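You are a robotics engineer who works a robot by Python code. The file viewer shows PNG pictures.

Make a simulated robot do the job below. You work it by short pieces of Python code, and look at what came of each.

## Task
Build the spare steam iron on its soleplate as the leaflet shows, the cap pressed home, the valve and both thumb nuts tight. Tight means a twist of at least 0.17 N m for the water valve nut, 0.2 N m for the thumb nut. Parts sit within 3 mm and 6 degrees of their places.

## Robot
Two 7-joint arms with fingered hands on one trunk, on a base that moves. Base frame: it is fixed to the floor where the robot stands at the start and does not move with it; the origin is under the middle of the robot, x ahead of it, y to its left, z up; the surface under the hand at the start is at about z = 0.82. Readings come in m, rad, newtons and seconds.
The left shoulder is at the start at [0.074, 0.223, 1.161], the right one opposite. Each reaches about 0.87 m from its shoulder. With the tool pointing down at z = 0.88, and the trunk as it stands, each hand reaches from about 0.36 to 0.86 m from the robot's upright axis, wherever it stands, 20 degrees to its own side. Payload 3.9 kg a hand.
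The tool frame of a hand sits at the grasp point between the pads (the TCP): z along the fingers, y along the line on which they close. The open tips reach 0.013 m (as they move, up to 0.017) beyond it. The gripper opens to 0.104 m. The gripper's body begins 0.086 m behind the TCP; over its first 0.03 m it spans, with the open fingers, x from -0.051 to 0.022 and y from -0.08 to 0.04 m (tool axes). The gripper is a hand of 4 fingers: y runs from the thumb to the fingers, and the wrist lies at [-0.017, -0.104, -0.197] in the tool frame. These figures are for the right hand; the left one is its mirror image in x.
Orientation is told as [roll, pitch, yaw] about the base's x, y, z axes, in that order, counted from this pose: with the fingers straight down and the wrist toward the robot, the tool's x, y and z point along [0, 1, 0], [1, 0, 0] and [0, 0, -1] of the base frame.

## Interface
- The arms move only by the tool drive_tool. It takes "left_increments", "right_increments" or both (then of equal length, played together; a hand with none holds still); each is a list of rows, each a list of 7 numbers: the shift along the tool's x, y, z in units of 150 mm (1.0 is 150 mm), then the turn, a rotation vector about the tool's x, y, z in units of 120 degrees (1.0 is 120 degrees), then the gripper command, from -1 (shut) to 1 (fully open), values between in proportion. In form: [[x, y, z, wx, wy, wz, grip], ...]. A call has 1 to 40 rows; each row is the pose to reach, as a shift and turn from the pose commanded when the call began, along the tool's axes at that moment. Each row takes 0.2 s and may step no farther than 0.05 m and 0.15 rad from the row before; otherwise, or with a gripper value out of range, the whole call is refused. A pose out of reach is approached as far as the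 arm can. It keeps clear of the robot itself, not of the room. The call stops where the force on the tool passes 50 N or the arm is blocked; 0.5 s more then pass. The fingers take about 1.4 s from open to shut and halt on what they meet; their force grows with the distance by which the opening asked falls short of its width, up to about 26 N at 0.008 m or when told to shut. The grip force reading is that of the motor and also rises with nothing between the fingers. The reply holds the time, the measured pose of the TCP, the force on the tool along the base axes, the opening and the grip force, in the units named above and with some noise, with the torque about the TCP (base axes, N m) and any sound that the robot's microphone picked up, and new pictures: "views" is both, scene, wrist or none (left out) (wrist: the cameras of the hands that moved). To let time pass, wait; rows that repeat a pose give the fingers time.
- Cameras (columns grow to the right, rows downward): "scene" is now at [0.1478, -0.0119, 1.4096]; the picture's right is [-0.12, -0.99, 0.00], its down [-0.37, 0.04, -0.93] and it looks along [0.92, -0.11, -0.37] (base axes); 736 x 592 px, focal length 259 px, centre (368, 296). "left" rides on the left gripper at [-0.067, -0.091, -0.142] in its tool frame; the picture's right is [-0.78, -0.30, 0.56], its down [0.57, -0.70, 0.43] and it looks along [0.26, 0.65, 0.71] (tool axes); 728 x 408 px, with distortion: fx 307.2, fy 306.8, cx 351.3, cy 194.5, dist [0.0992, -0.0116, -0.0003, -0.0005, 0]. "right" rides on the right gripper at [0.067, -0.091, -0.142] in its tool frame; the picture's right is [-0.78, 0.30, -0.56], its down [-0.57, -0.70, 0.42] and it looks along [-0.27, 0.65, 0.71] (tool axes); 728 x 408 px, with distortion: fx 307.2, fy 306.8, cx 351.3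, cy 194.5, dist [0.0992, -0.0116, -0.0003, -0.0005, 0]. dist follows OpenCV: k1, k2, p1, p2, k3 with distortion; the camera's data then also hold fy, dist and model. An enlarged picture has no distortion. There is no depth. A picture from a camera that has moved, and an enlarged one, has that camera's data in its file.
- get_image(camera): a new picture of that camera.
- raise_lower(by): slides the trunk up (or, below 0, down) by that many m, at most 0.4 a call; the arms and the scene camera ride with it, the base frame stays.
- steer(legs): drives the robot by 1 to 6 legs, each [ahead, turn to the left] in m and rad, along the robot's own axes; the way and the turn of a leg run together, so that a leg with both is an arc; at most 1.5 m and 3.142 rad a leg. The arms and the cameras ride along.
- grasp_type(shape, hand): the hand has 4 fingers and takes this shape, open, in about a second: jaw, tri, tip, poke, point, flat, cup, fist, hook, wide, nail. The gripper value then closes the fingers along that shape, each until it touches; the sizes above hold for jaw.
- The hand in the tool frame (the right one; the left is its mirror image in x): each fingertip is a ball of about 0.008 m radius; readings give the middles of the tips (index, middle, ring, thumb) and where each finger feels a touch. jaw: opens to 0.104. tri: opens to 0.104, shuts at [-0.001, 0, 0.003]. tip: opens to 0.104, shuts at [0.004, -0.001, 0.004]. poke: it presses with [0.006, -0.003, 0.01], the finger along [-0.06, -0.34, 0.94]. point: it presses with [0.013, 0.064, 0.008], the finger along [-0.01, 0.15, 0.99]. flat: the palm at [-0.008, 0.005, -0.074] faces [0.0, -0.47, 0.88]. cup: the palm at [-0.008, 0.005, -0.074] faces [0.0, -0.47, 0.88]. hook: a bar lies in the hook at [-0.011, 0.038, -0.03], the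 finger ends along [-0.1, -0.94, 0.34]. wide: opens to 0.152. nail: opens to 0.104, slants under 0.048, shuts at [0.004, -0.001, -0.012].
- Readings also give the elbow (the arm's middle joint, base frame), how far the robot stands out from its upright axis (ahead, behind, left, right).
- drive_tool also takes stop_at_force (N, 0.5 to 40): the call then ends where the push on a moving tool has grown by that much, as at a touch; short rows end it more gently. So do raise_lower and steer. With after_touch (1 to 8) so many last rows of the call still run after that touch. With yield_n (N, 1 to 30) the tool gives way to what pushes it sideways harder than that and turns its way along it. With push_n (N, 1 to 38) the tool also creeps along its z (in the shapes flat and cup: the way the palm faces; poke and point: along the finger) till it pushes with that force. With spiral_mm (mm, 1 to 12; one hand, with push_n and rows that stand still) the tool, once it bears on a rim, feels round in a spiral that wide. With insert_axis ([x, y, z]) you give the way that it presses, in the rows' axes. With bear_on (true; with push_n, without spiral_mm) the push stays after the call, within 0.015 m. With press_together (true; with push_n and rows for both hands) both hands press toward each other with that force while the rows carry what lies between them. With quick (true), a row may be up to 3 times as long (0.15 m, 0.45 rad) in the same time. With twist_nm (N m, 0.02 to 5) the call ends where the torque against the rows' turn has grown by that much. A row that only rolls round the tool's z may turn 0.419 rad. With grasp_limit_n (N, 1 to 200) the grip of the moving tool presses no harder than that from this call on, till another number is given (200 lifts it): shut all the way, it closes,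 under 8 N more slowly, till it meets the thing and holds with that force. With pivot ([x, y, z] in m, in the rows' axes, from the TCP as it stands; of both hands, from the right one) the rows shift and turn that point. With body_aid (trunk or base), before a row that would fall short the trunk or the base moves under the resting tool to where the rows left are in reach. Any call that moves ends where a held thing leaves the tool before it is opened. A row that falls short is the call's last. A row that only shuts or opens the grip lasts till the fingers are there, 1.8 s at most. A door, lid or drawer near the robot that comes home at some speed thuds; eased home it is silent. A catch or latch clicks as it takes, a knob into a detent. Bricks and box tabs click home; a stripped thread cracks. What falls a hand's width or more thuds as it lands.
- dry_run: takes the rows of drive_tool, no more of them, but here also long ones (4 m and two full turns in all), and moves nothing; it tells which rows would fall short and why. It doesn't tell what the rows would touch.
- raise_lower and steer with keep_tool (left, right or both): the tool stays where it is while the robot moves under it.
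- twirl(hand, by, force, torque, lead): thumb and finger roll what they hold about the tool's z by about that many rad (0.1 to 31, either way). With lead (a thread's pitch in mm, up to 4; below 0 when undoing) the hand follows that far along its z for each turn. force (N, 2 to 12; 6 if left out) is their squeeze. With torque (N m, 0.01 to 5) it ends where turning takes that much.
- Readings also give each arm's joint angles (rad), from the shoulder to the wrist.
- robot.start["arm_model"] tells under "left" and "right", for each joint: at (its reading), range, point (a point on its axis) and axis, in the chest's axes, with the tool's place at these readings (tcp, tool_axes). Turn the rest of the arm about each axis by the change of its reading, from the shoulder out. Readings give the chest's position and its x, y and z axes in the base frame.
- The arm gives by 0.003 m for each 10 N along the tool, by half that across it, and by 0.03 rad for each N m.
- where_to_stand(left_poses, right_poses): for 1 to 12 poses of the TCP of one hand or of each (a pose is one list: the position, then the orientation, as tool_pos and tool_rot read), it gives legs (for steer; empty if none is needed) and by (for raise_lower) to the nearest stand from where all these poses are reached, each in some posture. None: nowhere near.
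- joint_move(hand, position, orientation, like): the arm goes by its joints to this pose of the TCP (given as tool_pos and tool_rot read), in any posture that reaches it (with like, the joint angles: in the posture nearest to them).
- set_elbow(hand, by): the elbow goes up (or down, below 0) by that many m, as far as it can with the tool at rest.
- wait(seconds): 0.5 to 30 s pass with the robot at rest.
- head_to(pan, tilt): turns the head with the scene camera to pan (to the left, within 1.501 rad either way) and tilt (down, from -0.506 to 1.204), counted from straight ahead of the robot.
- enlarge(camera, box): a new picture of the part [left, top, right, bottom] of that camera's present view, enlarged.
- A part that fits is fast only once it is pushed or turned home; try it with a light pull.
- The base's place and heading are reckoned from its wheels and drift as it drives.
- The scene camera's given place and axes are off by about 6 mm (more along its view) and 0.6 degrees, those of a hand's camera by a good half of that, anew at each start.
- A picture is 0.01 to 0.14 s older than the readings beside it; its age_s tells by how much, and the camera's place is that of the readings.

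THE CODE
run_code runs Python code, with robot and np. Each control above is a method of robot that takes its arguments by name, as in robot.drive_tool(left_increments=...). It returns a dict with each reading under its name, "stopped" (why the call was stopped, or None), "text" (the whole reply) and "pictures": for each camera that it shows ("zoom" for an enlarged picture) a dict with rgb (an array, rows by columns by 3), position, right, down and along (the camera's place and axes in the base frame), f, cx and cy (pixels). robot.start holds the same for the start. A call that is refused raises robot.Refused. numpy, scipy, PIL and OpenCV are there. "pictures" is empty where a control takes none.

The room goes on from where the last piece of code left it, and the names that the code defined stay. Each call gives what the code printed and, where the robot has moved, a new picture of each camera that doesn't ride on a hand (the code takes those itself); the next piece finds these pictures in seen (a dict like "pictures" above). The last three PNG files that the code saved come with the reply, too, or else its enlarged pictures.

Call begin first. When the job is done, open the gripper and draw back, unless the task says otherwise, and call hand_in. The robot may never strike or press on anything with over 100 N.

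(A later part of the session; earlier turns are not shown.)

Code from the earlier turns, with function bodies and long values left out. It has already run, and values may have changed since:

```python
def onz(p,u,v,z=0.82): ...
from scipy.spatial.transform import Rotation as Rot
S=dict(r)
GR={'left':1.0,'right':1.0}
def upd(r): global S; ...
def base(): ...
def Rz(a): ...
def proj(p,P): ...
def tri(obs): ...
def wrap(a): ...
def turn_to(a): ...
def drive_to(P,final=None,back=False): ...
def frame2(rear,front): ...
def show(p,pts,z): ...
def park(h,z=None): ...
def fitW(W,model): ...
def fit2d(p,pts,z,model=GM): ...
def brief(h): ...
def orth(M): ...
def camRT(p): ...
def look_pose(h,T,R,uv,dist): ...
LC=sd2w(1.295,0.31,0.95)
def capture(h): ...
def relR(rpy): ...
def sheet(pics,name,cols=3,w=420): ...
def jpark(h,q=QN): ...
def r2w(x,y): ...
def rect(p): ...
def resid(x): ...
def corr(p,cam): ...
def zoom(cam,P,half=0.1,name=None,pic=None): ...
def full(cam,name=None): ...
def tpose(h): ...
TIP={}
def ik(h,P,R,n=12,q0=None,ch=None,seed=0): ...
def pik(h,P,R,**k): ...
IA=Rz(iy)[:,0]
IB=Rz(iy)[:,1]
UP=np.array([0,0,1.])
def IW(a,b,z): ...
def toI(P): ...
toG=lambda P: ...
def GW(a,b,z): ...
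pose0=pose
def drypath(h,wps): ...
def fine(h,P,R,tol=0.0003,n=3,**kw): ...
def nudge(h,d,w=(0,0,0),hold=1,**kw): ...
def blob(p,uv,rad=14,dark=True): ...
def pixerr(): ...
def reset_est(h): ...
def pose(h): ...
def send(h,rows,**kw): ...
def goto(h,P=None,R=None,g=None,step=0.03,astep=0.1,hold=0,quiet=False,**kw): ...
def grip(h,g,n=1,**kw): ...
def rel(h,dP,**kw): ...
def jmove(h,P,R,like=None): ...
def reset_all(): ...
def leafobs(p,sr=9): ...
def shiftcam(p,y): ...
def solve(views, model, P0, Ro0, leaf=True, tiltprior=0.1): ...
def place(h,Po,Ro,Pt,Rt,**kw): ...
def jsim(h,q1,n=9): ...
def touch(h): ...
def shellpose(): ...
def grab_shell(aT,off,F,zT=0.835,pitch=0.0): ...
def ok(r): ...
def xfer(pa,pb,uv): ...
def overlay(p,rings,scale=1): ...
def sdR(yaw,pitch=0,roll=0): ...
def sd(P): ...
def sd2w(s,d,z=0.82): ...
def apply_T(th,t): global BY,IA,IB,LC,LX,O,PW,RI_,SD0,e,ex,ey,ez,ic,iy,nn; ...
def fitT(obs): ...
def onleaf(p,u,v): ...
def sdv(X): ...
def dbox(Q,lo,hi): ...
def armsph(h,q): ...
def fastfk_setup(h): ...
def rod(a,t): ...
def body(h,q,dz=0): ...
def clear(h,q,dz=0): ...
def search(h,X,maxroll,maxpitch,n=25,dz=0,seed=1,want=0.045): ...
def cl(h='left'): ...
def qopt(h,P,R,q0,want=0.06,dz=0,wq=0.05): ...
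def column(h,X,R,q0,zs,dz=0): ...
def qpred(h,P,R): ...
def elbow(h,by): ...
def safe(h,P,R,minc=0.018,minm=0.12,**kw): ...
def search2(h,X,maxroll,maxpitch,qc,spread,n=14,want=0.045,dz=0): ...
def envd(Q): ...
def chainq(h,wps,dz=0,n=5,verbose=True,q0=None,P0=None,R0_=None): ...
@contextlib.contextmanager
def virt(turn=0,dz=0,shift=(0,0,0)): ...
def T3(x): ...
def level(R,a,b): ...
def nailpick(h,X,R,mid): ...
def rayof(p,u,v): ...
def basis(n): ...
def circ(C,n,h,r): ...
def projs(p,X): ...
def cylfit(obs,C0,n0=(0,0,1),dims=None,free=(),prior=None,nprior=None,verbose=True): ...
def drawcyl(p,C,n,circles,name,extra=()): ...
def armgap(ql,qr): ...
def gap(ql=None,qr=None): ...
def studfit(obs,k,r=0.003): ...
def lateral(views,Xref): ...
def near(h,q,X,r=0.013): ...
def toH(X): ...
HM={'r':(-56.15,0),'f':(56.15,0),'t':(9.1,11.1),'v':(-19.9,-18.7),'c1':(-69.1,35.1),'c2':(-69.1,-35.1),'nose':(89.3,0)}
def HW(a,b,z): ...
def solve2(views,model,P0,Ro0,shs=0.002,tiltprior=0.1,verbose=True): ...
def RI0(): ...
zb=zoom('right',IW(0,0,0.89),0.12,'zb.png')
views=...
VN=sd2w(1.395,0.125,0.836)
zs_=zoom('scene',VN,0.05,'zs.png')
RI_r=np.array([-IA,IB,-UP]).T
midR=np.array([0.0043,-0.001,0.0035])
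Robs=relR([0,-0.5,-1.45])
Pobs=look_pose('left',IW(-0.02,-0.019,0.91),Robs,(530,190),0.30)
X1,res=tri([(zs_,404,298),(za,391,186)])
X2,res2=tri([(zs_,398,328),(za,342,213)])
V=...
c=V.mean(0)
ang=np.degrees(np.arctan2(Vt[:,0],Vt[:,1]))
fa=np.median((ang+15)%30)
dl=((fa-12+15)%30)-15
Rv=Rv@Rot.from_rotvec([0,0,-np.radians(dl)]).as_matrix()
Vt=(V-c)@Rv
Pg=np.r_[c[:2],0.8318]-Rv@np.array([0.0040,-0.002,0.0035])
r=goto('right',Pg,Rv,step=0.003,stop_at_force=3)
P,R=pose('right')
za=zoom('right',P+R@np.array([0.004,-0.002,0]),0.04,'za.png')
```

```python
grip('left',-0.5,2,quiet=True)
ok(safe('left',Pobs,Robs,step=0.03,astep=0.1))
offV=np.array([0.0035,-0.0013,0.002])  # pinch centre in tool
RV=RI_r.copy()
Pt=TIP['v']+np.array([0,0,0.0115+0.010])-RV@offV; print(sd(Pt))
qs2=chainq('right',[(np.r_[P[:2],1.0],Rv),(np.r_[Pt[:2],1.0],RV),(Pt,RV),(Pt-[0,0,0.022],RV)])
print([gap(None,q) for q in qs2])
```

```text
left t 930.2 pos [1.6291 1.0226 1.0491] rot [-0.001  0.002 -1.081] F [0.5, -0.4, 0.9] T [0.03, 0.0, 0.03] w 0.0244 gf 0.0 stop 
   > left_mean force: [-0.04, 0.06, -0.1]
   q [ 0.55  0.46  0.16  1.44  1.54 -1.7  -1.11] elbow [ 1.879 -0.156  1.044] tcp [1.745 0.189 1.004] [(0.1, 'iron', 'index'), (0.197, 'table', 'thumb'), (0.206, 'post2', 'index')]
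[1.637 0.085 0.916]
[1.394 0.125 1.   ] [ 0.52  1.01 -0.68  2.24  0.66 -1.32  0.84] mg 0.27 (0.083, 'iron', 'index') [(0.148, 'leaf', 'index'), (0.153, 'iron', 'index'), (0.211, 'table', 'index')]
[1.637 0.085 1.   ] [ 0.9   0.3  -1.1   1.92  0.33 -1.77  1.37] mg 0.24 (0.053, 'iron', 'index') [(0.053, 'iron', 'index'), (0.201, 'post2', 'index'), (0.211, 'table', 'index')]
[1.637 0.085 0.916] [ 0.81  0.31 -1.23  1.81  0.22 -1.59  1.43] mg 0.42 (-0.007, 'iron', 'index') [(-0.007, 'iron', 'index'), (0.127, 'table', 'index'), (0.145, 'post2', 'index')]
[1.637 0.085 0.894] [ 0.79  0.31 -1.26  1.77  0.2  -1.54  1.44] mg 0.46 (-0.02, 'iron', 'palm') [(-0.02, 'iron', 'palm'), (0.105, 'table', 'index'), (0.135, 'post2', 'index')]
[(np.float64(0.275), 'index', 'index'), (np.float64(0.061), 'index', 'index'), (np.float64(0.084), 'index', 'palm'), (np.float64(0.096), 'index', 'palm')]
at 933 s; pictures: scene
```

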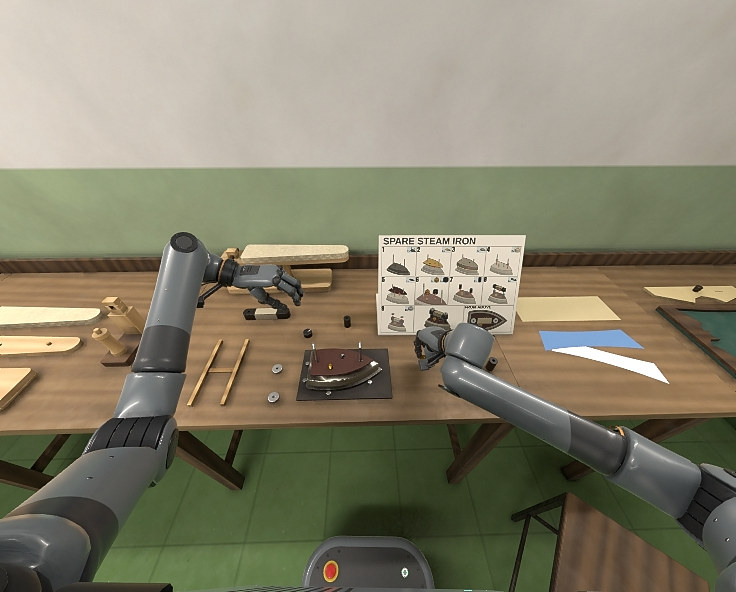

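```python
ok(safe('right',np.r_[P[:2],1.0],Rv,step=0.02)); ok(safe('right',np.r_[Pt[:2],1.0],RV,step=0.02))
ok(goto('right',Pt,RV,step=0.008,stop_at_force=3))
T_=TIP['v']+[0,0,0.012]
za=zoom('right',T_,0.045,'za.png'); zb=zoom('left',T_,0.045,'zb.png'); p=full('left','l.png')
```

```text
q [ 0.52  1.02 -0.68  2.24  0.68 -1.31  0.84] elbow [ 1.093 -0.198  1.119] tcp [1.393 0.125 0.999] [(0.147, 'leaf', 'index'), (0.152, 'iron', 'index'), (0.209, 'table', 'index')]
   q [ 0.91  0.3  -1.1   1.92  0.34 -1.77  1.38] elbow [ 1.295 -0.085  1.085] tcp [1.638 0.085 1.001] [(0.054, 'iron', 'index'), (0.202, 'post2', 'index'), (0.213, 'table', 'index')]
right t 942.0 pos [1.4786 0.9081 0.9171] rot [ 0.003  0.    -0.645] F [0.3, 0.2, -0.8] T [0.02, 0.0, 0.0] w 0.0193 gf 4.6 stop 
   > right_touch: [[0.0049, 0.0115, 0.0036], -, -, [-0.0016, -0.0103, 0.0018]]
at 942 s; pictures: scene, za.png, zb.png, l.png
```

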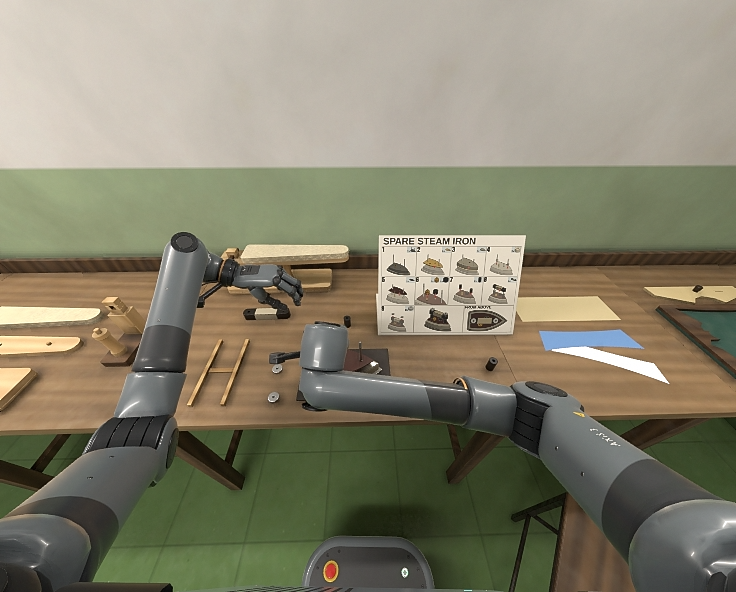

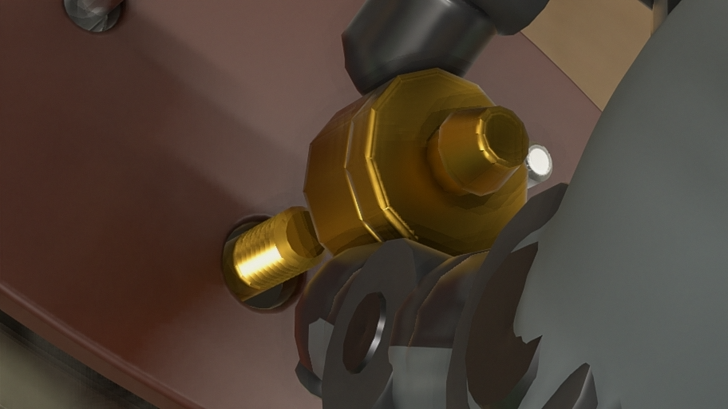

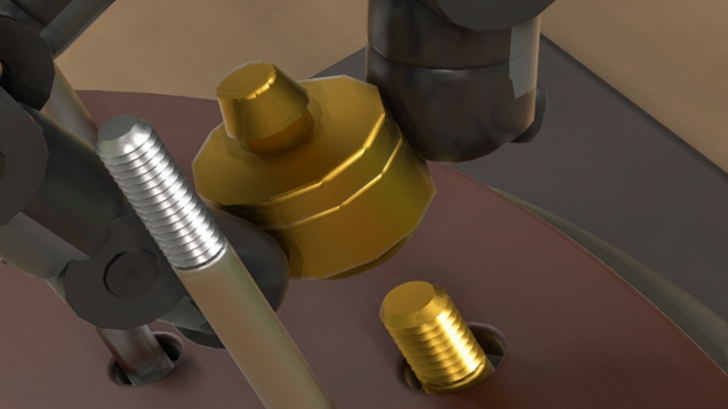

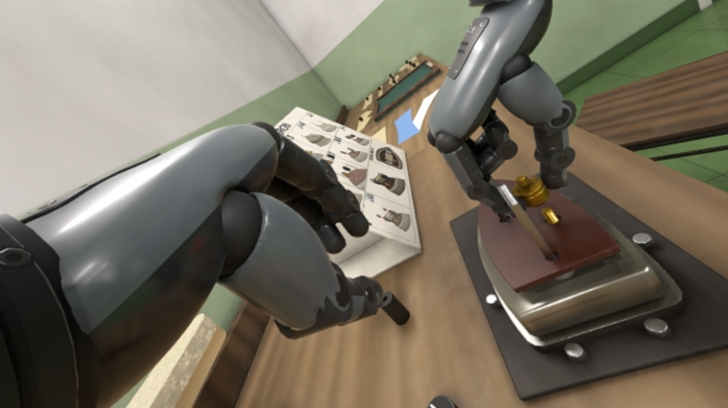

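```python
def anchor(p,X,uv):
    o,d=rayof(p,*uv); E=X-o; sh=E-d*(E@d); q=dict(p); q['position']=o+sh; print('  cam shift',(sh*1e3).round(1)); return q
A1=anchor(za,TIP['v'],(305,235)); B1=anchor(zb,TIP['v'],(409,297))
P,R=pose('right')
ob=[(A1,'p',0,0,[(505,137)]),(B1,'p',0,0,[(246,81)]),
    (A1,'c','h1','R',[(373,112),(367,160),(388,208),(397,77),(440,69),(478,85),(527,190)]),(A1,'c','h2','R',[(311,142),(304,190),(325,248)]),
    (B1,'c','h1','R',[(193,165),(199,194),(255,207),(318,186),(363,152),(386,113),(377,86),(345,76),(218,127)]),(B1,'c','h2','R',[(436,192),(417,228),(378,259),(325,278)])]
Cs,ns,dm_=cylfit(ob,TIP['v']+[0,0,0.04],dims={'R':0.0112,'h1':-0.012,'h2':-0.025},free=('R','h1','h2'))
E=Cs+ns*(dm_['h2']-0.002)-TIP['v']; print('bottom - tip (a,b,z)',(np.array([E@IA,E@IB,E[2]])*1e3).round(2),'axis in tool',R.T@ns,'centre in tool',R.T@(Cs+ns*(dm_['h1']+dm_['h2'])/2-P))
d_=lateral([(za,[(232,240),(290,208),(257,290),(318,258)],(505,137)),(zb,[(380,318),(421,385),(446,293),(487,360)],(246,81))],TIP['v'])
drawcyl(B1,Cs,ns,[(dm_['h1'],dm_['R']),(dm_['h2'],dm_['R'])],'o.png',[TIP['v'],TIP['r']]);drawcyl(A1,Cs,ns,[(dm_['h1'],dm_['R']),(dm_['h2'],dm_['R'])],'o2.png',[TIP['v'],TIP['t']])
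```

```text
cam shift [-0.4 -1.   0.5]
  cam shift [ 0.4  0.3 -0.6]
cyl C [1.4798 0.9082 0.9305] n [ 0.008 -0.039  0.999] tilt 2.3 {'R': np.float64(11.47), 'h1': np.float64(-10.11), 'h2': np.float64(-23.07)} rms 0.25
bottom - tip (a,b,z) [ 1.87  1.93 12.54] axis in tool [-0.02526998  0.02980496 -0.99923625] centre in tool [0.00135997 0.00072736 0.00272981]
  stud lats [ 4.56  4.57 -2.8  -2.55] part 0.22 diff -0.73 dir [0.96 0.28]
  stud lats [ 3.91  4.02 -3.85 -3.86] part 2.55 diff 2.49 dir [ 0.73 -0.69]
  offset mm [ 0.24 -3.36] (a,b) [2.56 2.2 ]
at 942 s; pictures: o.png, o2.png
```

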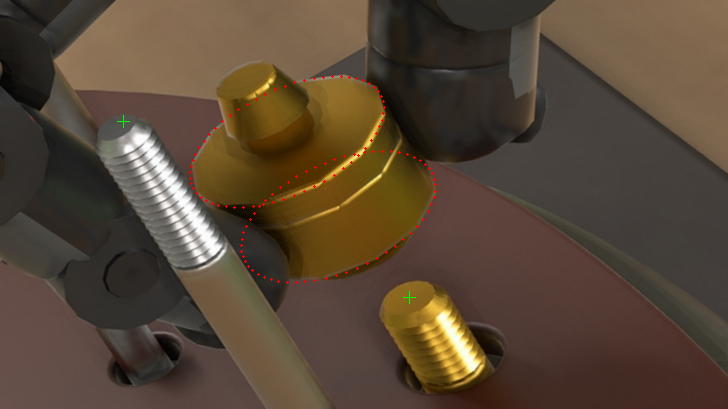

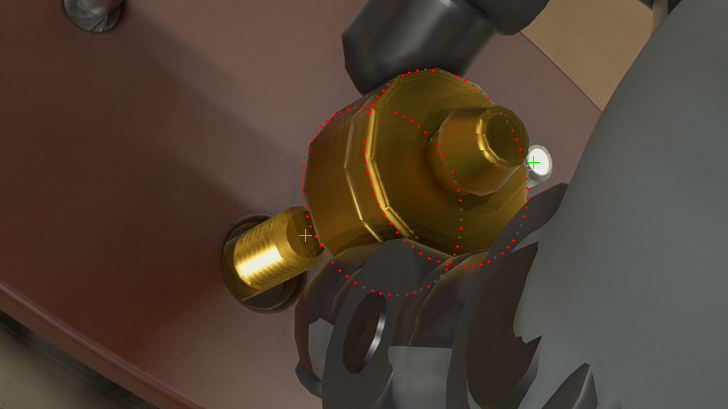

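```python
def placeaxis(h,Xo,n,Xt,frac=1.0,**kw):
    P,R=pose(h); ax=np.cross(n,UP); Rc=Rot.from_rotvec(ax*frac).as_matrix()
    return goto(h,Xt+Rc@(P-Xo),Rc@R,**kw)
Bo=Cs+ns*(dm_['h2']-0.002)
placeaxis('right',Bo,ns,TIP['v']+[0,0,0.004],frac=0.75,step=0.003,stop_at_force=3)
T_=TIP['v']+[0,0,0.008]
za=zoom('right',T_,0.045,'za.png'); zb=zoom('left',T_,0.045,'zb.png')
```

```text
right t 943.3 pos [1.4783 0.9115 0.9083] rot [-0.016 -0.015 -0.646] F [0.0, -1.0, -0.7] T [-0.03, -0.02, -0.01] w 0.0194 gf 4.5 stop 
   > right_touch: [[0.0054, 0.011, 0.0028], -, -, [0.0, -0.0114, 0.0019]]
at 943 s; pictures: scene, za.png, zb.png
```

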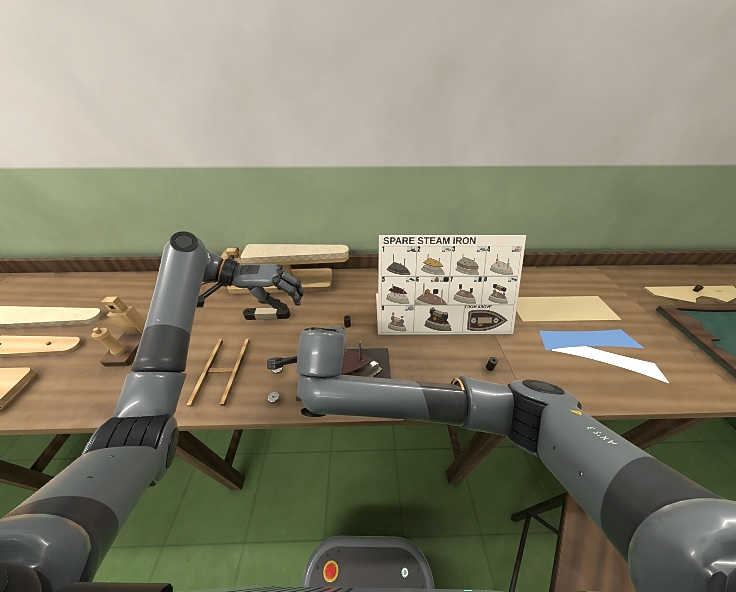

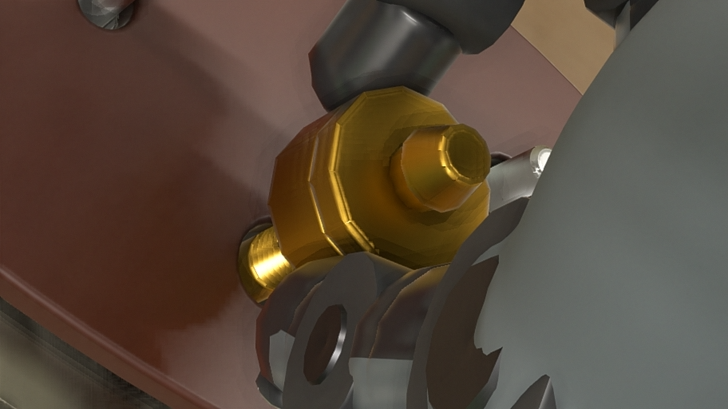

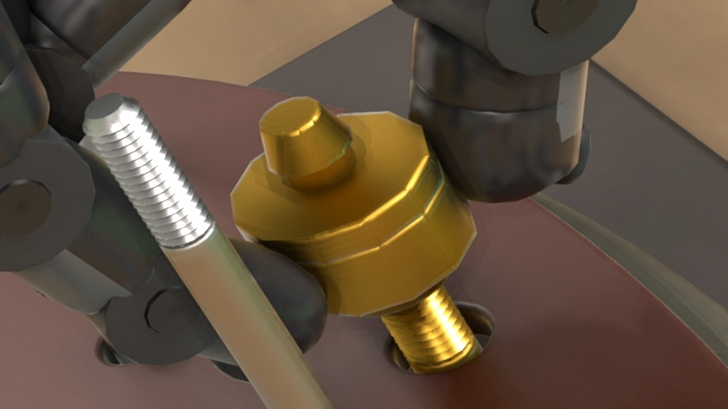

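```python
sa_=[(248,241),(272,227),(268,290),(291,273)]; sb_=[(383,318),(412,367),(443,285),(474,340)]
d_=lateral([(za,sa_,(467,153)),(zb,sb_,(290,116))],TIP['v'])
obA=[(za,'p',0,0,[(467,153)]),(za,'c','h1','R',[(338,126),(333,171),(351,218),(362,94),(403,86),(441,104),(490,205)]),(za,'c','h2','R',[(277,158),(270,205),(283,252)])]
obB=[(zb,'p',0,0,[(290,116)]),(zb,'c','h1','R',[(232,196),(236,226),(293,241),(357,222),(404,190),(428,152),(420,126),(387,111),(256,160)]),(zb,'c','h2','R',[(476,230),(457,268),(415,298),(360,315)])]
for o_ in (obA,obB): C_,n_,_=cylfit(o_,TIP['v']+[0,0,0.03],dims=dm_); print(np.degrees([n_@IA,n_@IB]))
```

```text
stud lats [ 3.22  3.38 -3.64 -2.93] part 0.62 diff 0.61 dir [0.96 0.28]
  stud lats [ 3.64  3.81 -4.04 -3.8 ] part 0.52 diff 0.62 dir [ 0.73 -0.69]
  offset mm [ 0.69 -0.18] (a,b) [-0.27  0.66]
cyl C [1.4802 0.9109 0.9198] n [ 0.004 -0.037  0.999] tilt 2.2 {} rms 0.13
[1.56629059 1.47334564]
cyl C [1.4791 0.9108 0.9216] n [-0.011 -0.033  0.999] tilt 2.0 {} rms 0.11
[1.88725504 0.60950218]
at 943 s; pictures: none, as the robot has not moved
```

```python
rel('right',0.0004*IA-0.0003*IB+np.array([0,0,-0.0015]),quiet=True)
r=rel('right',[0,0,-0.010],step=0.001,stop_at_force=2.2)
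r=robot.wait(seconds=0.7); upd(r); brief('right')
za=zoom('right',T_,0.045,'za.png'); zb=zoom('left',T_,0.045,'zb.png')
```

```text
right t 947.0 pos [1.4787 0.9104 0.8973] rot [-0.016 -0.025 -0.646] F [-1.2, 1.2, 0.5] T [0.01, -0.01, -0.02] w 0.0182 gf 4.6 stop stopped in row 11 (right hand): the force on the tool changed by as much as was asked; the
   > right_touch: [[0.0044, 0.0102, 0.004], -, -, [-0.0014, -0.0107, 0.0016]]
right t 947.7 pos [1.4788 0.9104 0.8973] rot [-0.016 -0.025 -0.646] F [-0.7, 0.2, 0.4] T [0.0, 0.0, 0.0] w 0.0182 gf 5.5 stop 
   > right_mean force: [-1.09, 0.29, 0.54]
   > right_touch: [[0.0054, 0.0095, 0.0037], -, -, [-0.0007, -0.0109, 0.0018]]
at 948 s; pictures: scene, za.png, zb.png
```

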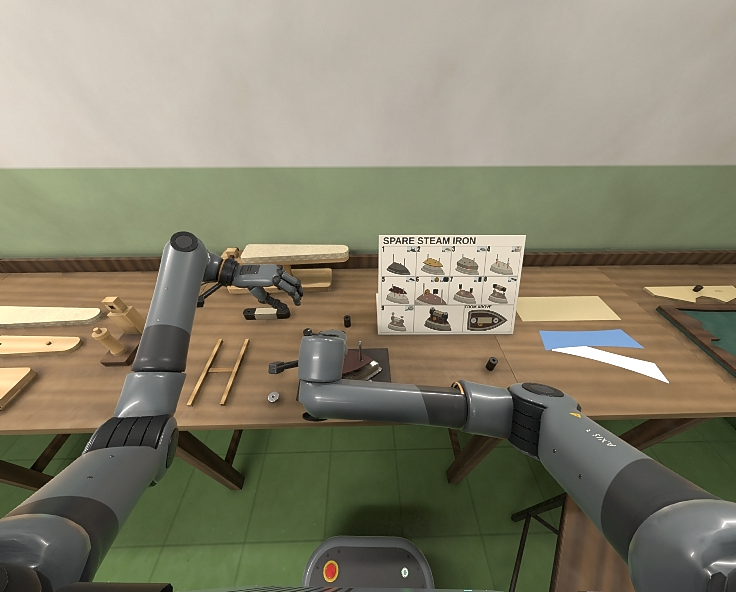

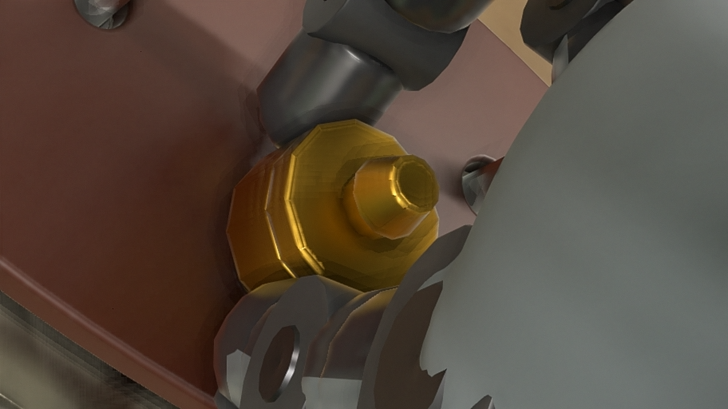

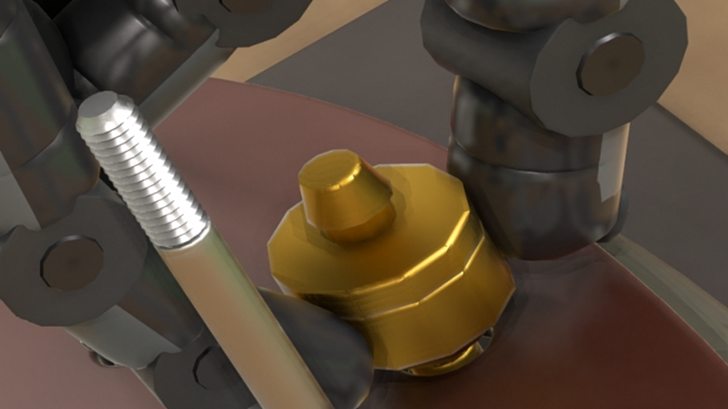

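```python
r=grip('right',-1,6,push_n=3); reset_est('right'); print(r['text'][:600])
zb=zoom('left',T_,0.045,'zb.png')
```

```text
right t 949.3 pos [1.4785 0.9118 0.8971] rot [-0.016 -0.026 -0.646] F [0.8, 2.5, 2.3] T [0.01, -0.06, -0.05] w 0.0182 gf 9.7 stop 
   > right_mean force: [-0.27, 1.62, 1.64]
   > right_touch: [[0.0055, 0.0102, 0.0039], -, -, [-0.0011, -0.0107, 0.002]]
time: 949.3
left_tool_pos: [1.6255, 0.9259, 1.0043]
left_tool_rot: [0.005, -0.499, -2.132]
left_ft_force: [-0.3, 0.3, -0.3]
left_mean force: [-0.05, -0.08, 0.19]
left_torque: [0.03, 0.03, 0.01]
left_grip_width: 0.0239
left_finger_force: 0.1
left_shape: tri
left_fingertips: [[-0.0087, 0.0207, 0.0041], [0.0113, 0.0201, 0.0042], [0.0297, -0.0071, -0.054], [0.0001, -0.0221, 0.0036]]
left_joint angles: [0.55, 0.461, 0.159, 1.445, 1.546, -1.698, -1.105]
left_elbow: [1.4395, 1.2505, 1.0447]
right_tool_pos: [1.4785, 0.9118, 0.8971]
right_tool_rot: [-0.016, -0.026, -0.646]
right_ft_force: [0.8, 2.5, 2.
at 949 s; pictures: scene, zb.png
```

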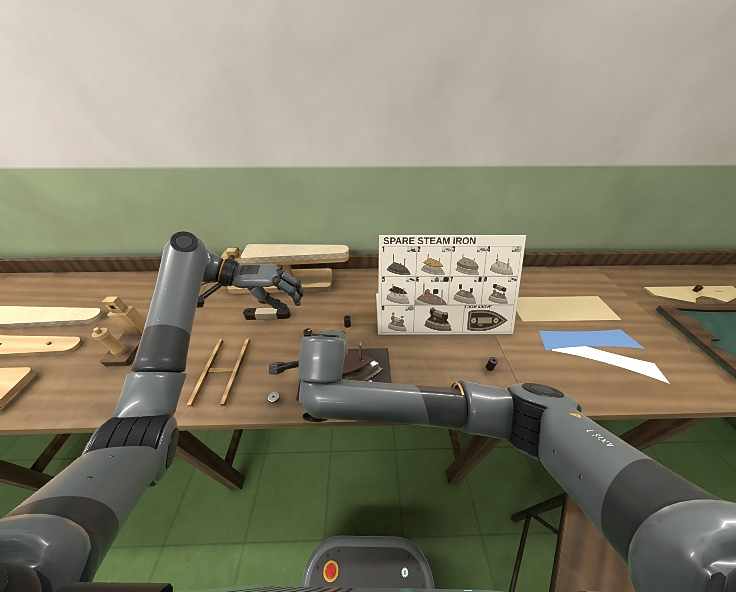

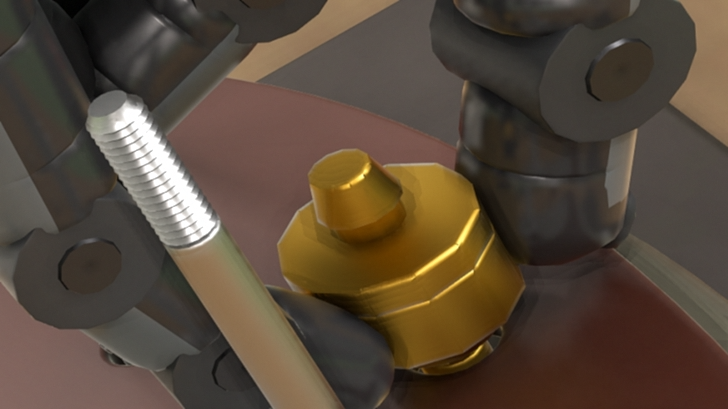

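```python
def extra(r):
    t=r['text']; keep=[l for l in t.split('\n') if not any(l.startswith(k) for k in ('left_','right_','chest','head','stands','robot x','trunk','time','left joints','right joints'))]
    print('\n'.join(keep))
def nutz(zb,uvn,uvt,k='r'):
    B1=anchor(zb,TIP[k],uvt); o,d=rayof(B1,*uvn); t=((TIP['v']-o)[:2]@d[:2])/(d[:2]@d[:2]); X=o+d*t; return X[2],(X-TIP['v'])[:2]*1e3
print(nutz(zb,(339,168),(108,103)))
r=robot.twirl(hand='right',by=3.14,force=6,torque=0.19,lead=1.0); upd(r); reset_est('right'); extra(r); brief('right'); print(S['right_fingertips'])
zb=zoom('left',T_,0.045,'zb.png'); za=zoom('right',T_,0.045,'za.png')
```

```text
cam shift [ 0.4 -0.3 -0. ]
(np.float64(0.9116629150672118), array([-0.52591349,  0.49830952]))
fingers rolled: 3.142
strokes: 6
right t 1000.2 pos [1.4768 0.9131 0.8955] rot [-0.015 -0.009 -0.633] F [-0.8, -0.3, 0.0] T [0.01, 0.02, 0.03] w 0.0295 gf 0.1 stop 
   > right_mean force: [0.71, 0.39, 0.12]
   > fingers rolled: 3.142
   > strokes: 6
[[0.0094, 0.0192, 0.0042], [-0.0117, -0.0034, -0.0459], [-0.0304, -0.0067, -0.0537], [0.0, -0.0225, 0.0034]]
at 1000 s; pictures: scene, zb.png, za.png
```

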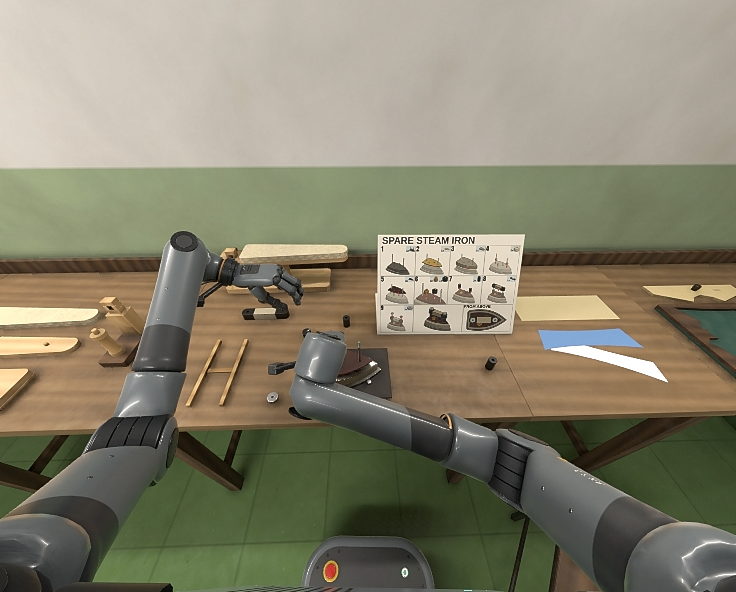

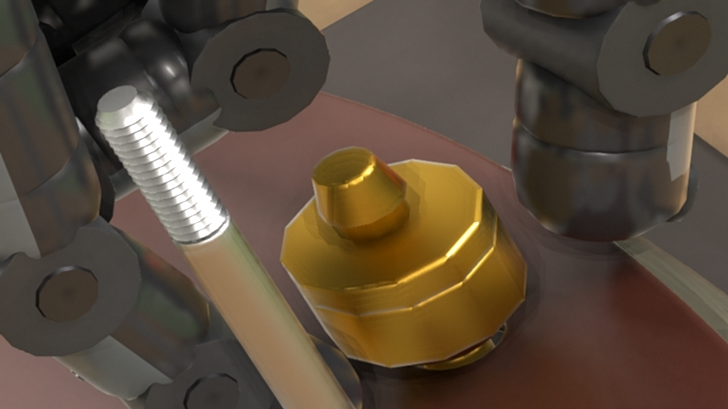

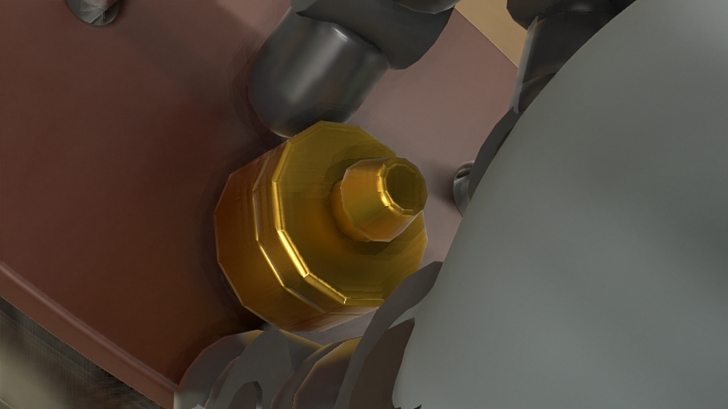

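```python
print(nutz(zb,(343,166),(118,99)))
cl('right'); print(base(), S['chest position'], S['head pan, tilt']); print(r['text'])
zl=zoom('scene',LC,0.27); ob=leafobs(zl,30); print(len(ob), np.mean([np.array(uv)-proj(zl,X) for X,uv in ob],axis=0))
```

```text
cam shift [ 0.7 -0.4 -0.3]
(np.float64(0.9113578580657058), array([-0.42781778,  0.41468998]))
   q [ 0.59  0.16 -1.1   1.73 -0.03 -1.58  1.22] elbow [ 1.317 -0.163  1.007] tcp [1.64  0.081 0.896] [(-0.019, 'iron', 'palm'), (0.106, 'table', 'index'), (0.14, 'post2', 'index')]
[ 1.03    1.1444 -0.685 ] [1.0319, 1.1464, 1.2423] [0.0, 0.749]
time: 1000.2
left_tool_pos: [1.6244, 0.9225, 1.0038]
left_tool_rot: [0.003, -0.501, -2.134]
left_ft_force: [0.7, -0.6, 0.6]
left_mean force: [-0.16, -0.11, -0.02]
left_torque: [0.0, -0.01, 0.04]
left_grip_width: 0.0239
left_finger_force: 0.1
left_shape: tri
left_fingertips: [[-0.0087, 0.0207, 0.0041], [0.0113, 0.0201, 0.0042], [0.0297, -0.0071, -0.054], [0.0001, -0.0221, 0.0036]]
left_joint angles: [0.55, 0.461, 0.159, 1.447, 1.546, -1.698, -1.103]
left_elbow: [1.4418, 1.2436, 1.043]
right_tool_pos: [1.4768, 0.9131, 0.8955]
right_tool_rot: [-0.015, -0.009, -0.633]
right_ft_force: [-0.8, -0.3, 0.0]
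right_mean force: [0.71, 0.39, 0.12]
right_torque: [0.01, 0.02, 0.03]
right_grip_width: 0.0295
right_finger_force: 0.1
right_shape: tip
right_fingertips: [[0.0094, 0.0192, 0.0042], [-0.0117, -0.0034, -0.0459], [-0.0304, -0.0067, -0.0537], [0.0, -0.0225, 0.0034]]
right_joint angles: [0.588, 0.159, -1.103, 1.73, -0.028, -1.585, 1.216]
right_elbow: [1.0838, 0.8147, 1.007]
trunk travel left (down, up): [-0.696, 0.244]
robot x, y, heading: [1.03, 1.1444, -0.685]
stands out: [0.646, 0.243, 0.437, 0.298]
chest position: [1.0319, 1.1464, 1.2423]
chest axes: [[0.7739, -0.6334, -0.0002], [0.6334, 0.7739, -0.0001], [0.0002, 0.0, 1.0]]
head pan, tilt: [0.0, 0.749]
fingers rolled: 3.142
strokes: 6
140 [ 0.12081617 -0.01117312]
at 1000 s; pictures: 1213_zoom.png
```

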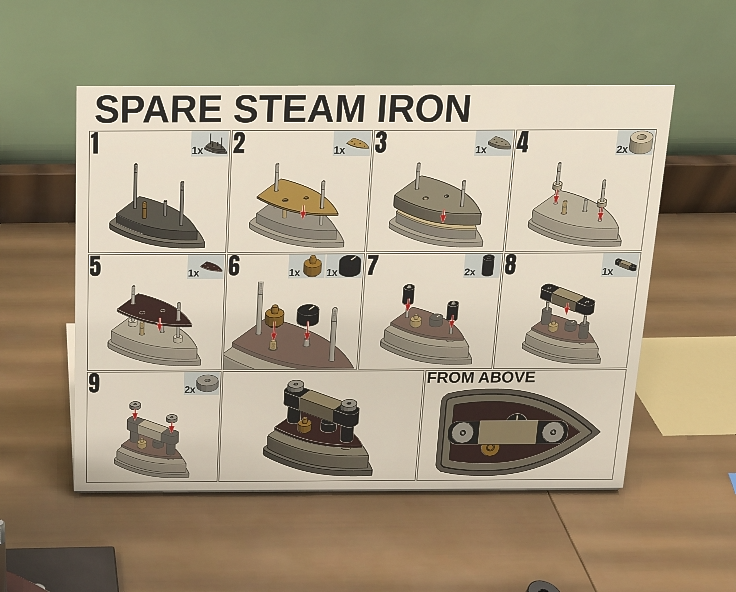

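```python
r=robot.set_elbow(hand='right',by=0.06); upd(r); reset_all(); cl('right'); brief('right')
t0=S['time']
r=robot.twirl(hand='right',by=1.6,force=6,lead=1.0); upd(r); reset_est('right'); extra(r); brief('right'); print(S['time']-t0, base()); cl('right')
zb=zoom('left',T_,0.045,'zb.png')
```

```text
q [ 0.85  0.32 -1.31  1.79  0.22 -1.55  1.49] elbow [ 1.283 -0.106  1.066] tcp [1.641 0.08  0.896] [(-0.018, 'iron', 'palm'), (0.107, 'table', 'index'), (0.14, 'post2', 'index')]
right t 1001.2 pos [1.4769 0.9134 0.8959] rot [-0.015 -0.011 -0.633] F [-0.4, -0.9, -0.2] T [0.01, -0.01, 0.01] w 0.0293 gf 0.1 stop 
fingers rolled: 1.082
strokes: 4
stopped: the arm has no room for the strokes
right t 1026.7 pos [1.4792 0.9131 0.8948] rot [-0.001 -0.017 -1.504] F [0.7, 0.1, 0.2] T [0.03, -0.03, 0.02] w 0.0149 gf 3.3 stop the arm has no room for the strokes
   > right_touch: [[0.0044, 0.0097, 0.0042], -, -, [0.0002, -0.0112, 0.0043]]
   > fingers rolled: 1.082
   > strokes: 4
25.5 [ 1.03    1.1444 -0.685 ]
   q [ 0.66 -0.18 -1.02  1.31 -0.16 -2.    1.88] elbow [ 1.413 -0.166  1.027] tcp [1.642 0.082 0.895] [(-0.019, 'iron', 'palm'), (0.106, 'table', 'index'), (0.141, 'post2', 'index')]
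at 1027 s; pictures: scene, zb.png
```

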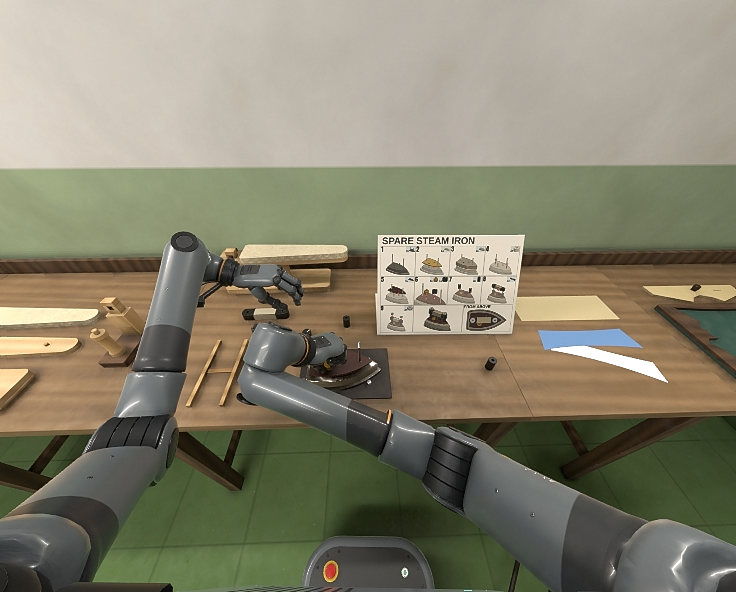

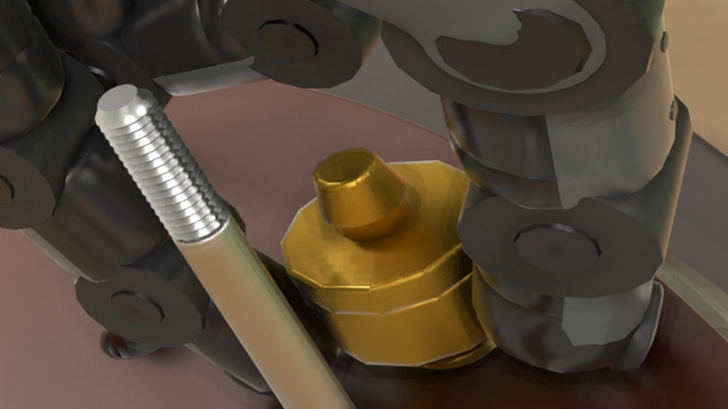

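```python
print(nutz(zb,(344,167),(118,98)))
P,R=pose('right'); mid=np.array([0.0023,-0.0008,0]); AX=P+R@mid; print(AX, TIP['v'], (AX-TIP['v'])*1e3)
grip('right',-0.40,2,quiet=True)
def nutpose(AX,psi,z,mid):
    R=Rz(psi)@RI_r; P=np.r_[AX[:2],z]-R@mid; P[2]=z; return P,R
def arc(h,AX,psi0,psi1,z0,z1,mid,g,dpsi=0.1,hold=0,**kw):
    P0,R0_=pose(h); n=int(np.ceil(abs(psi1-psi0)/dpsi)); rows=[]
    for t in list(np.linspace(0,1,n+1)[1:])+[1]*hold:
        P,R=nutpose(AX,psi0+(psi1-psi0)*t,z0+(z1-z0)*t,mid)
        rows.append(list(R0_.T@(P-P0)/0.15)+list(Rot.from_matrix(R0_.T@R).as_rotvec()/np.radians(120))+[g])
    GR[h]=g
    return send(h,rows,**kw)
def psinow(h):
    R=pose(h)[1]; return np.arctan2(-R[:,1]@IA,R[:,1]@IB)
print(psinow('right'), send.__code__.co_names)
r=arc('right',AX,psinow('right'),0.0,0.895,0.895,mid,-0.40,stop_at_force=4); brief('right'); cl('right')
```

```text
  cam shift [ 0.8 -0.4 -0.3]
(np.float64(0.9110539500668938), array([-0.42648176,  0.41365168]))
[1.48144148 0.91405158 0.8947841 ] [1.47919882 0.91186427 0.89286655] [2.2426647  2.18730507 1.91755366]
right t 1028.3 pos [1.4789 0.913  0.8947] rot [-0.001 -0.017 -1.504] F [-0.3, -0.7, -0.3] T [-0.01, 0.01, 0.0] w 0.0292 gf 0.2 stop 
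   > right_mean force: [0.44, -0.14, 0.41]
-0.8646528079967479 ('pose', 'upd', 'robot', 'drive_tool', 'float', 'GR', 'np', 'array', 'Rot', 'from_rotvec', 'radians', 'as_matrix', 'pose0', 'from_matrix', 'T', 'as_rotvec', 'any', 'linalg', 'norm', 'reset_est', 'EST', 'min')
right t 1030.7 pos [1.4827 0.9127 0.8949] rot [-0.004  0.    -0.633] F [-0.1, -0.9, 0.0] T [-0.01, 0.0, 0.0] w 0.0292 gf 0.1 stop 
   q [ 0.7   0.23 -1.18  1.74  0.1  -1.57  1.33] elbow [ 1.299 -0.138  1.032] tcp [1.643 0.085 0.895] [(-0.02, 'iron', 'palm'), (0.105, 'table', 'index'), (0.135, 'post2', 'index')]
at 1031 s; pictures: scene
```

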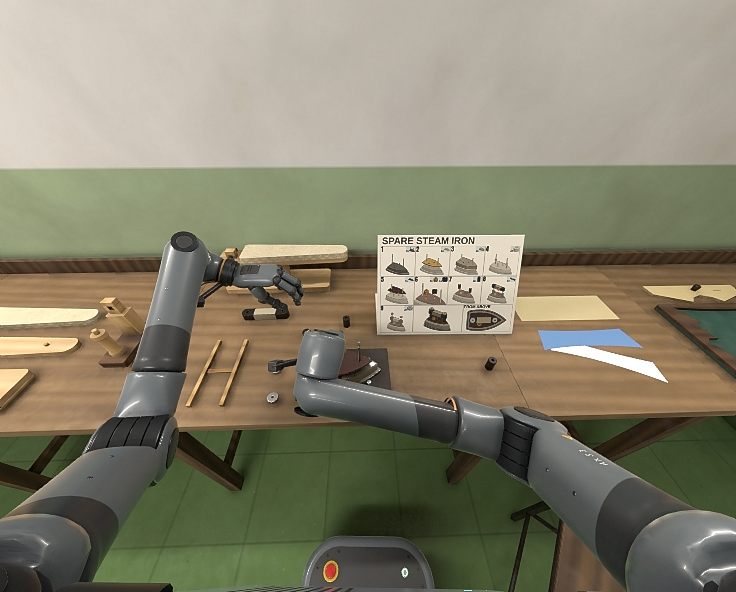

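```python
za=zoom('right',T_,0.045,'za.png'); zb=zoom('left',T_,0.045,'zb.png'); P,R=pose('right'); print(P,S['right_tool_pos'])
```

```text
[1.48170556 0.91221426 0.89495   ] [1.4827, 0.9127, 0.8949]
at 1031 s; pictures: za.png, zb.png
```

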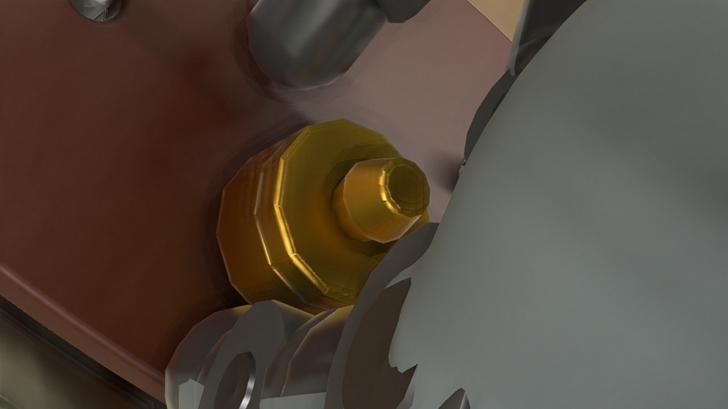

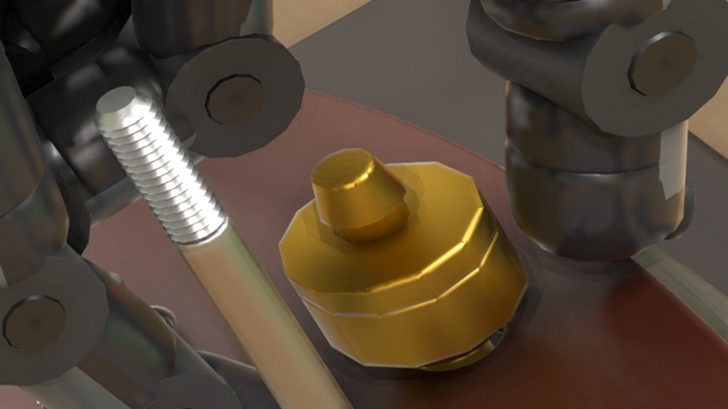

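```python
X=onz(za,406,187,0.9110); P0_,R0_=pose0('right'); print(X,(R.T@(X-P)).round(4))
mid=np.array([0.003,-0.001,0]); AX=(X+TIP['v']+np.array([0.0004,0.0016,0]))/2; print(AX)
Pn,Rn_=nutpose(AX,0,0.8955,mid); goto('right',Pn,Rn_,quiet=True)
r=grip('right',-1,6,grasp_limit_n=8); print(S['right_fingertips'])
```

```text
[1.4792889  0.91402925 0.911     ] [-0.     -0.003  -0.0161]
[1.47944386 0.91374676 0.90193327]
right t 1033.2 pos [1.4789 0.9107 0.8959] rot [-0.004  0.002 -0.637] F [0.3, 0.8, -0.1] T [0.02, 0.01, 0.0] w 0.0167 gf 3.5 stop 
   > right_mean force: [0.59, 0.43, 0.18]
   > right_touch: [[0.0047, 0.0097, 0.0048], -, -, [-0.0011, -0.0122, 0.0036]]
[[0.0076, 0.0135, 0.0038], [-0.0103, -0.0044, -0.0524], [-0.0296, -0.0063, -0.0599], [-0.0002, -0.0186, 0.0029]]
at 1033 s; pictures: scene
```

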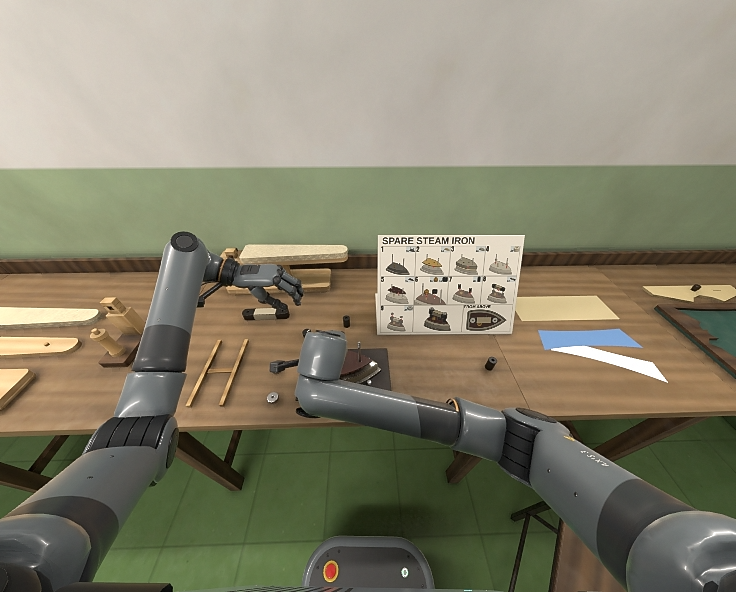

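```python
def ft(h,r=None):
    r=r or S; R=pose(h)[1]; F=np.array(r.get(h+'_mean force',r[h+'_ft_force'])); 
    return 'psi %.2f z %.4f Ftool %s Tz %.2f w %.4f gf %.1f'%(psinow(h),r[h+'_tool_pos'][2],(R.T@F).round(1),r[h+'_torque'][2],r[h+'_grip_width'],r[h+'_finger_force'])
zc_=0.8955
r=arc('right',AX,0,-0.65,zc_,zc_-0.0001,mid,-1,dpsi=0.11,hold=2,twist_nm=0.12); print(ft('right',r),r['stopped']); touch('right'); cl('right')
zb=zoom('left',T_,0.045,'zb.png')
```

```text
psi -0.65 z 0.8950 Ftool [ 3.8 -0.1  0.1] Tz 0.02 w 0.0157 gf 8.0 None
   q [ 0.7  -0.02 -1.12  1.49 -0.01 -1.93  1.81] elbow [ 1.372 -0.149  1.028] tcp [1.64  0.082 0.895] [(-0.017, 'iron', 'palm'), (0.108, 'table', 'index'), (0.139, 'post2', 'index')]
at 1035 s; pictures: scene, zb.png
```

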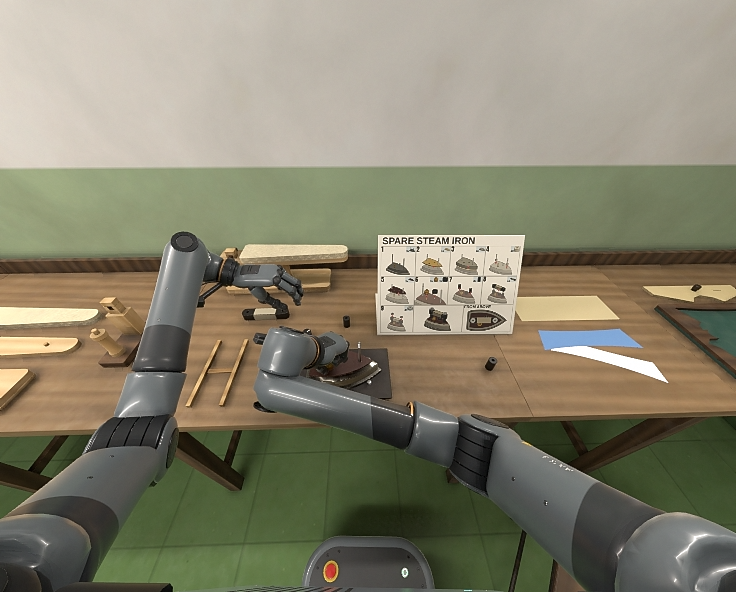

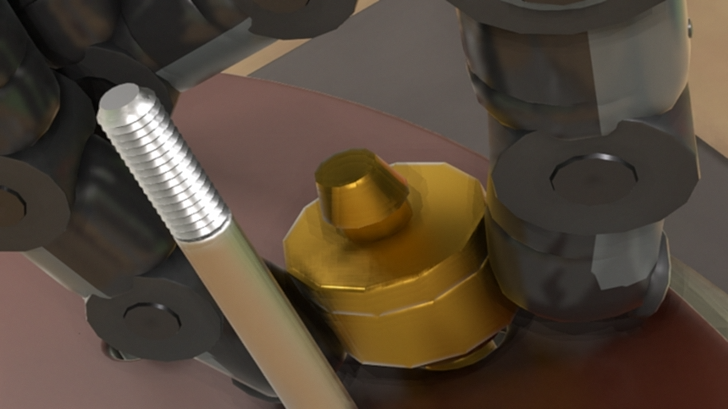

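```python
def strokes(h,AX,mid,z,N,p0,p1,gopen,twist,limit,dpsi=0.11,dz=0,elb=None):
    for k in range(N):
        grip(h,gopen,1,quiet=True) if False else send(h,[[0,0,0,0,0,0,gopen]]); GR[h]=gopen
        r=arc(h,AX,psinow(h),p0,pose(h)[0][2],z,mid,gopen,dpsi=0.14,hold=1)
        if r['stopped']: print('back',r['stopped']); return r
        r=send(h,[[0,0,0,0,0,0,-1]]*3,grasp_limit_n=limit); GR[h]=-1; s0=ft(h,r)
        r=arc(h,AX,p0,p1,z,z+dz,mid,-1,dpsi=dpsi,hold=2,twist_nm=twist); z+=dz
        print(k,s0,'|',ft(h,r),r['stopped'] or '',[l for l in r['text'].split('\n') if 'sound' in l or 'heard' in l])
        if r['stopped'] or 'out of reach' in r['text']: return r
    return r
mid=np.array([0.0045,-0.001,0])
r=strokes('right',AX,mid,0.8962,6,0.08,-0.57,-0.42,0.12,9); cl('right')
zb=zoom('left',T_,0.045,'zb.png')
```

```text
0 psi 0.08 z 0.8971 Ftool [ 0.3 -0.8 -0. ] Tz -0.03 w 0.0193 gf 8.9 | psi -0.57 z 0.8955 Ftool [ 0.8  0.5 -0.2] Tz 0.01 w 0.0196 gf 9.1  []
1 psi 0.08 z 0.8956 Ftool [ 0.2 -0.2 -0.2] Tz -0.02 w 0.0195 gf 6.8 | psi -0.57 z 0.8954 Ftool [ 1.1 -0.1 -0.2] Tz 0.02 w 0.0187 gf 9.1  []
2 psi 0.08 z 0.8961 Ftool [-0.1  0.1  0.1] Tz 0.02 w 0.0226 gf 4.4 | psi -0.57 z 0.8967 Ftool [ 0.3  0.8 -0. ] Tz 0.01 w 0.0224 gf 3.7  []
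3 psi 0.08 z 0.8951 Ftool [ 0.   0.1 -0. ] Tz 0.02 w 0.0206 gf 9.3 | psi -0.57 z 0.8955 Ftool [0.5 0.6 0.4] Tz 0.06 w 0.0189 gf 8.8  []
4 psi 0.08 z 0.8966 Ftool [ 0.2  0.3 -0.1] Tz -0.02 w 0.0176 gf 9.6 | psi -0.57 z 0.8964 Ftool [ 1.4  2.9 -0.7] Tz 0.00 w 0.0177 gf 8.8  []
5 psi 0.08 z 0.8977 Ftool [-0.  -0.3 -0.1] Tz -0.01 w 0.0161 gf 4.7 | psi -0.57 z 0.8964 Ftool [ 0.1 -0.4 -0.3] Tz 0.05 w 0.0178 gf 3.8  []
   q [ 0.69  0.01 -1.14  1.53 -0.01 -1.9   1.75] elbow [ 1.363 -0.149  1.026] tcp [1.638 0.081 0.896] [(-0.018, 'iron', 'palm'), (0.107, 'table', 'index'), (0.139, 'post2', 'index')]
at 1075 s; pictures: scene, zb.png
```

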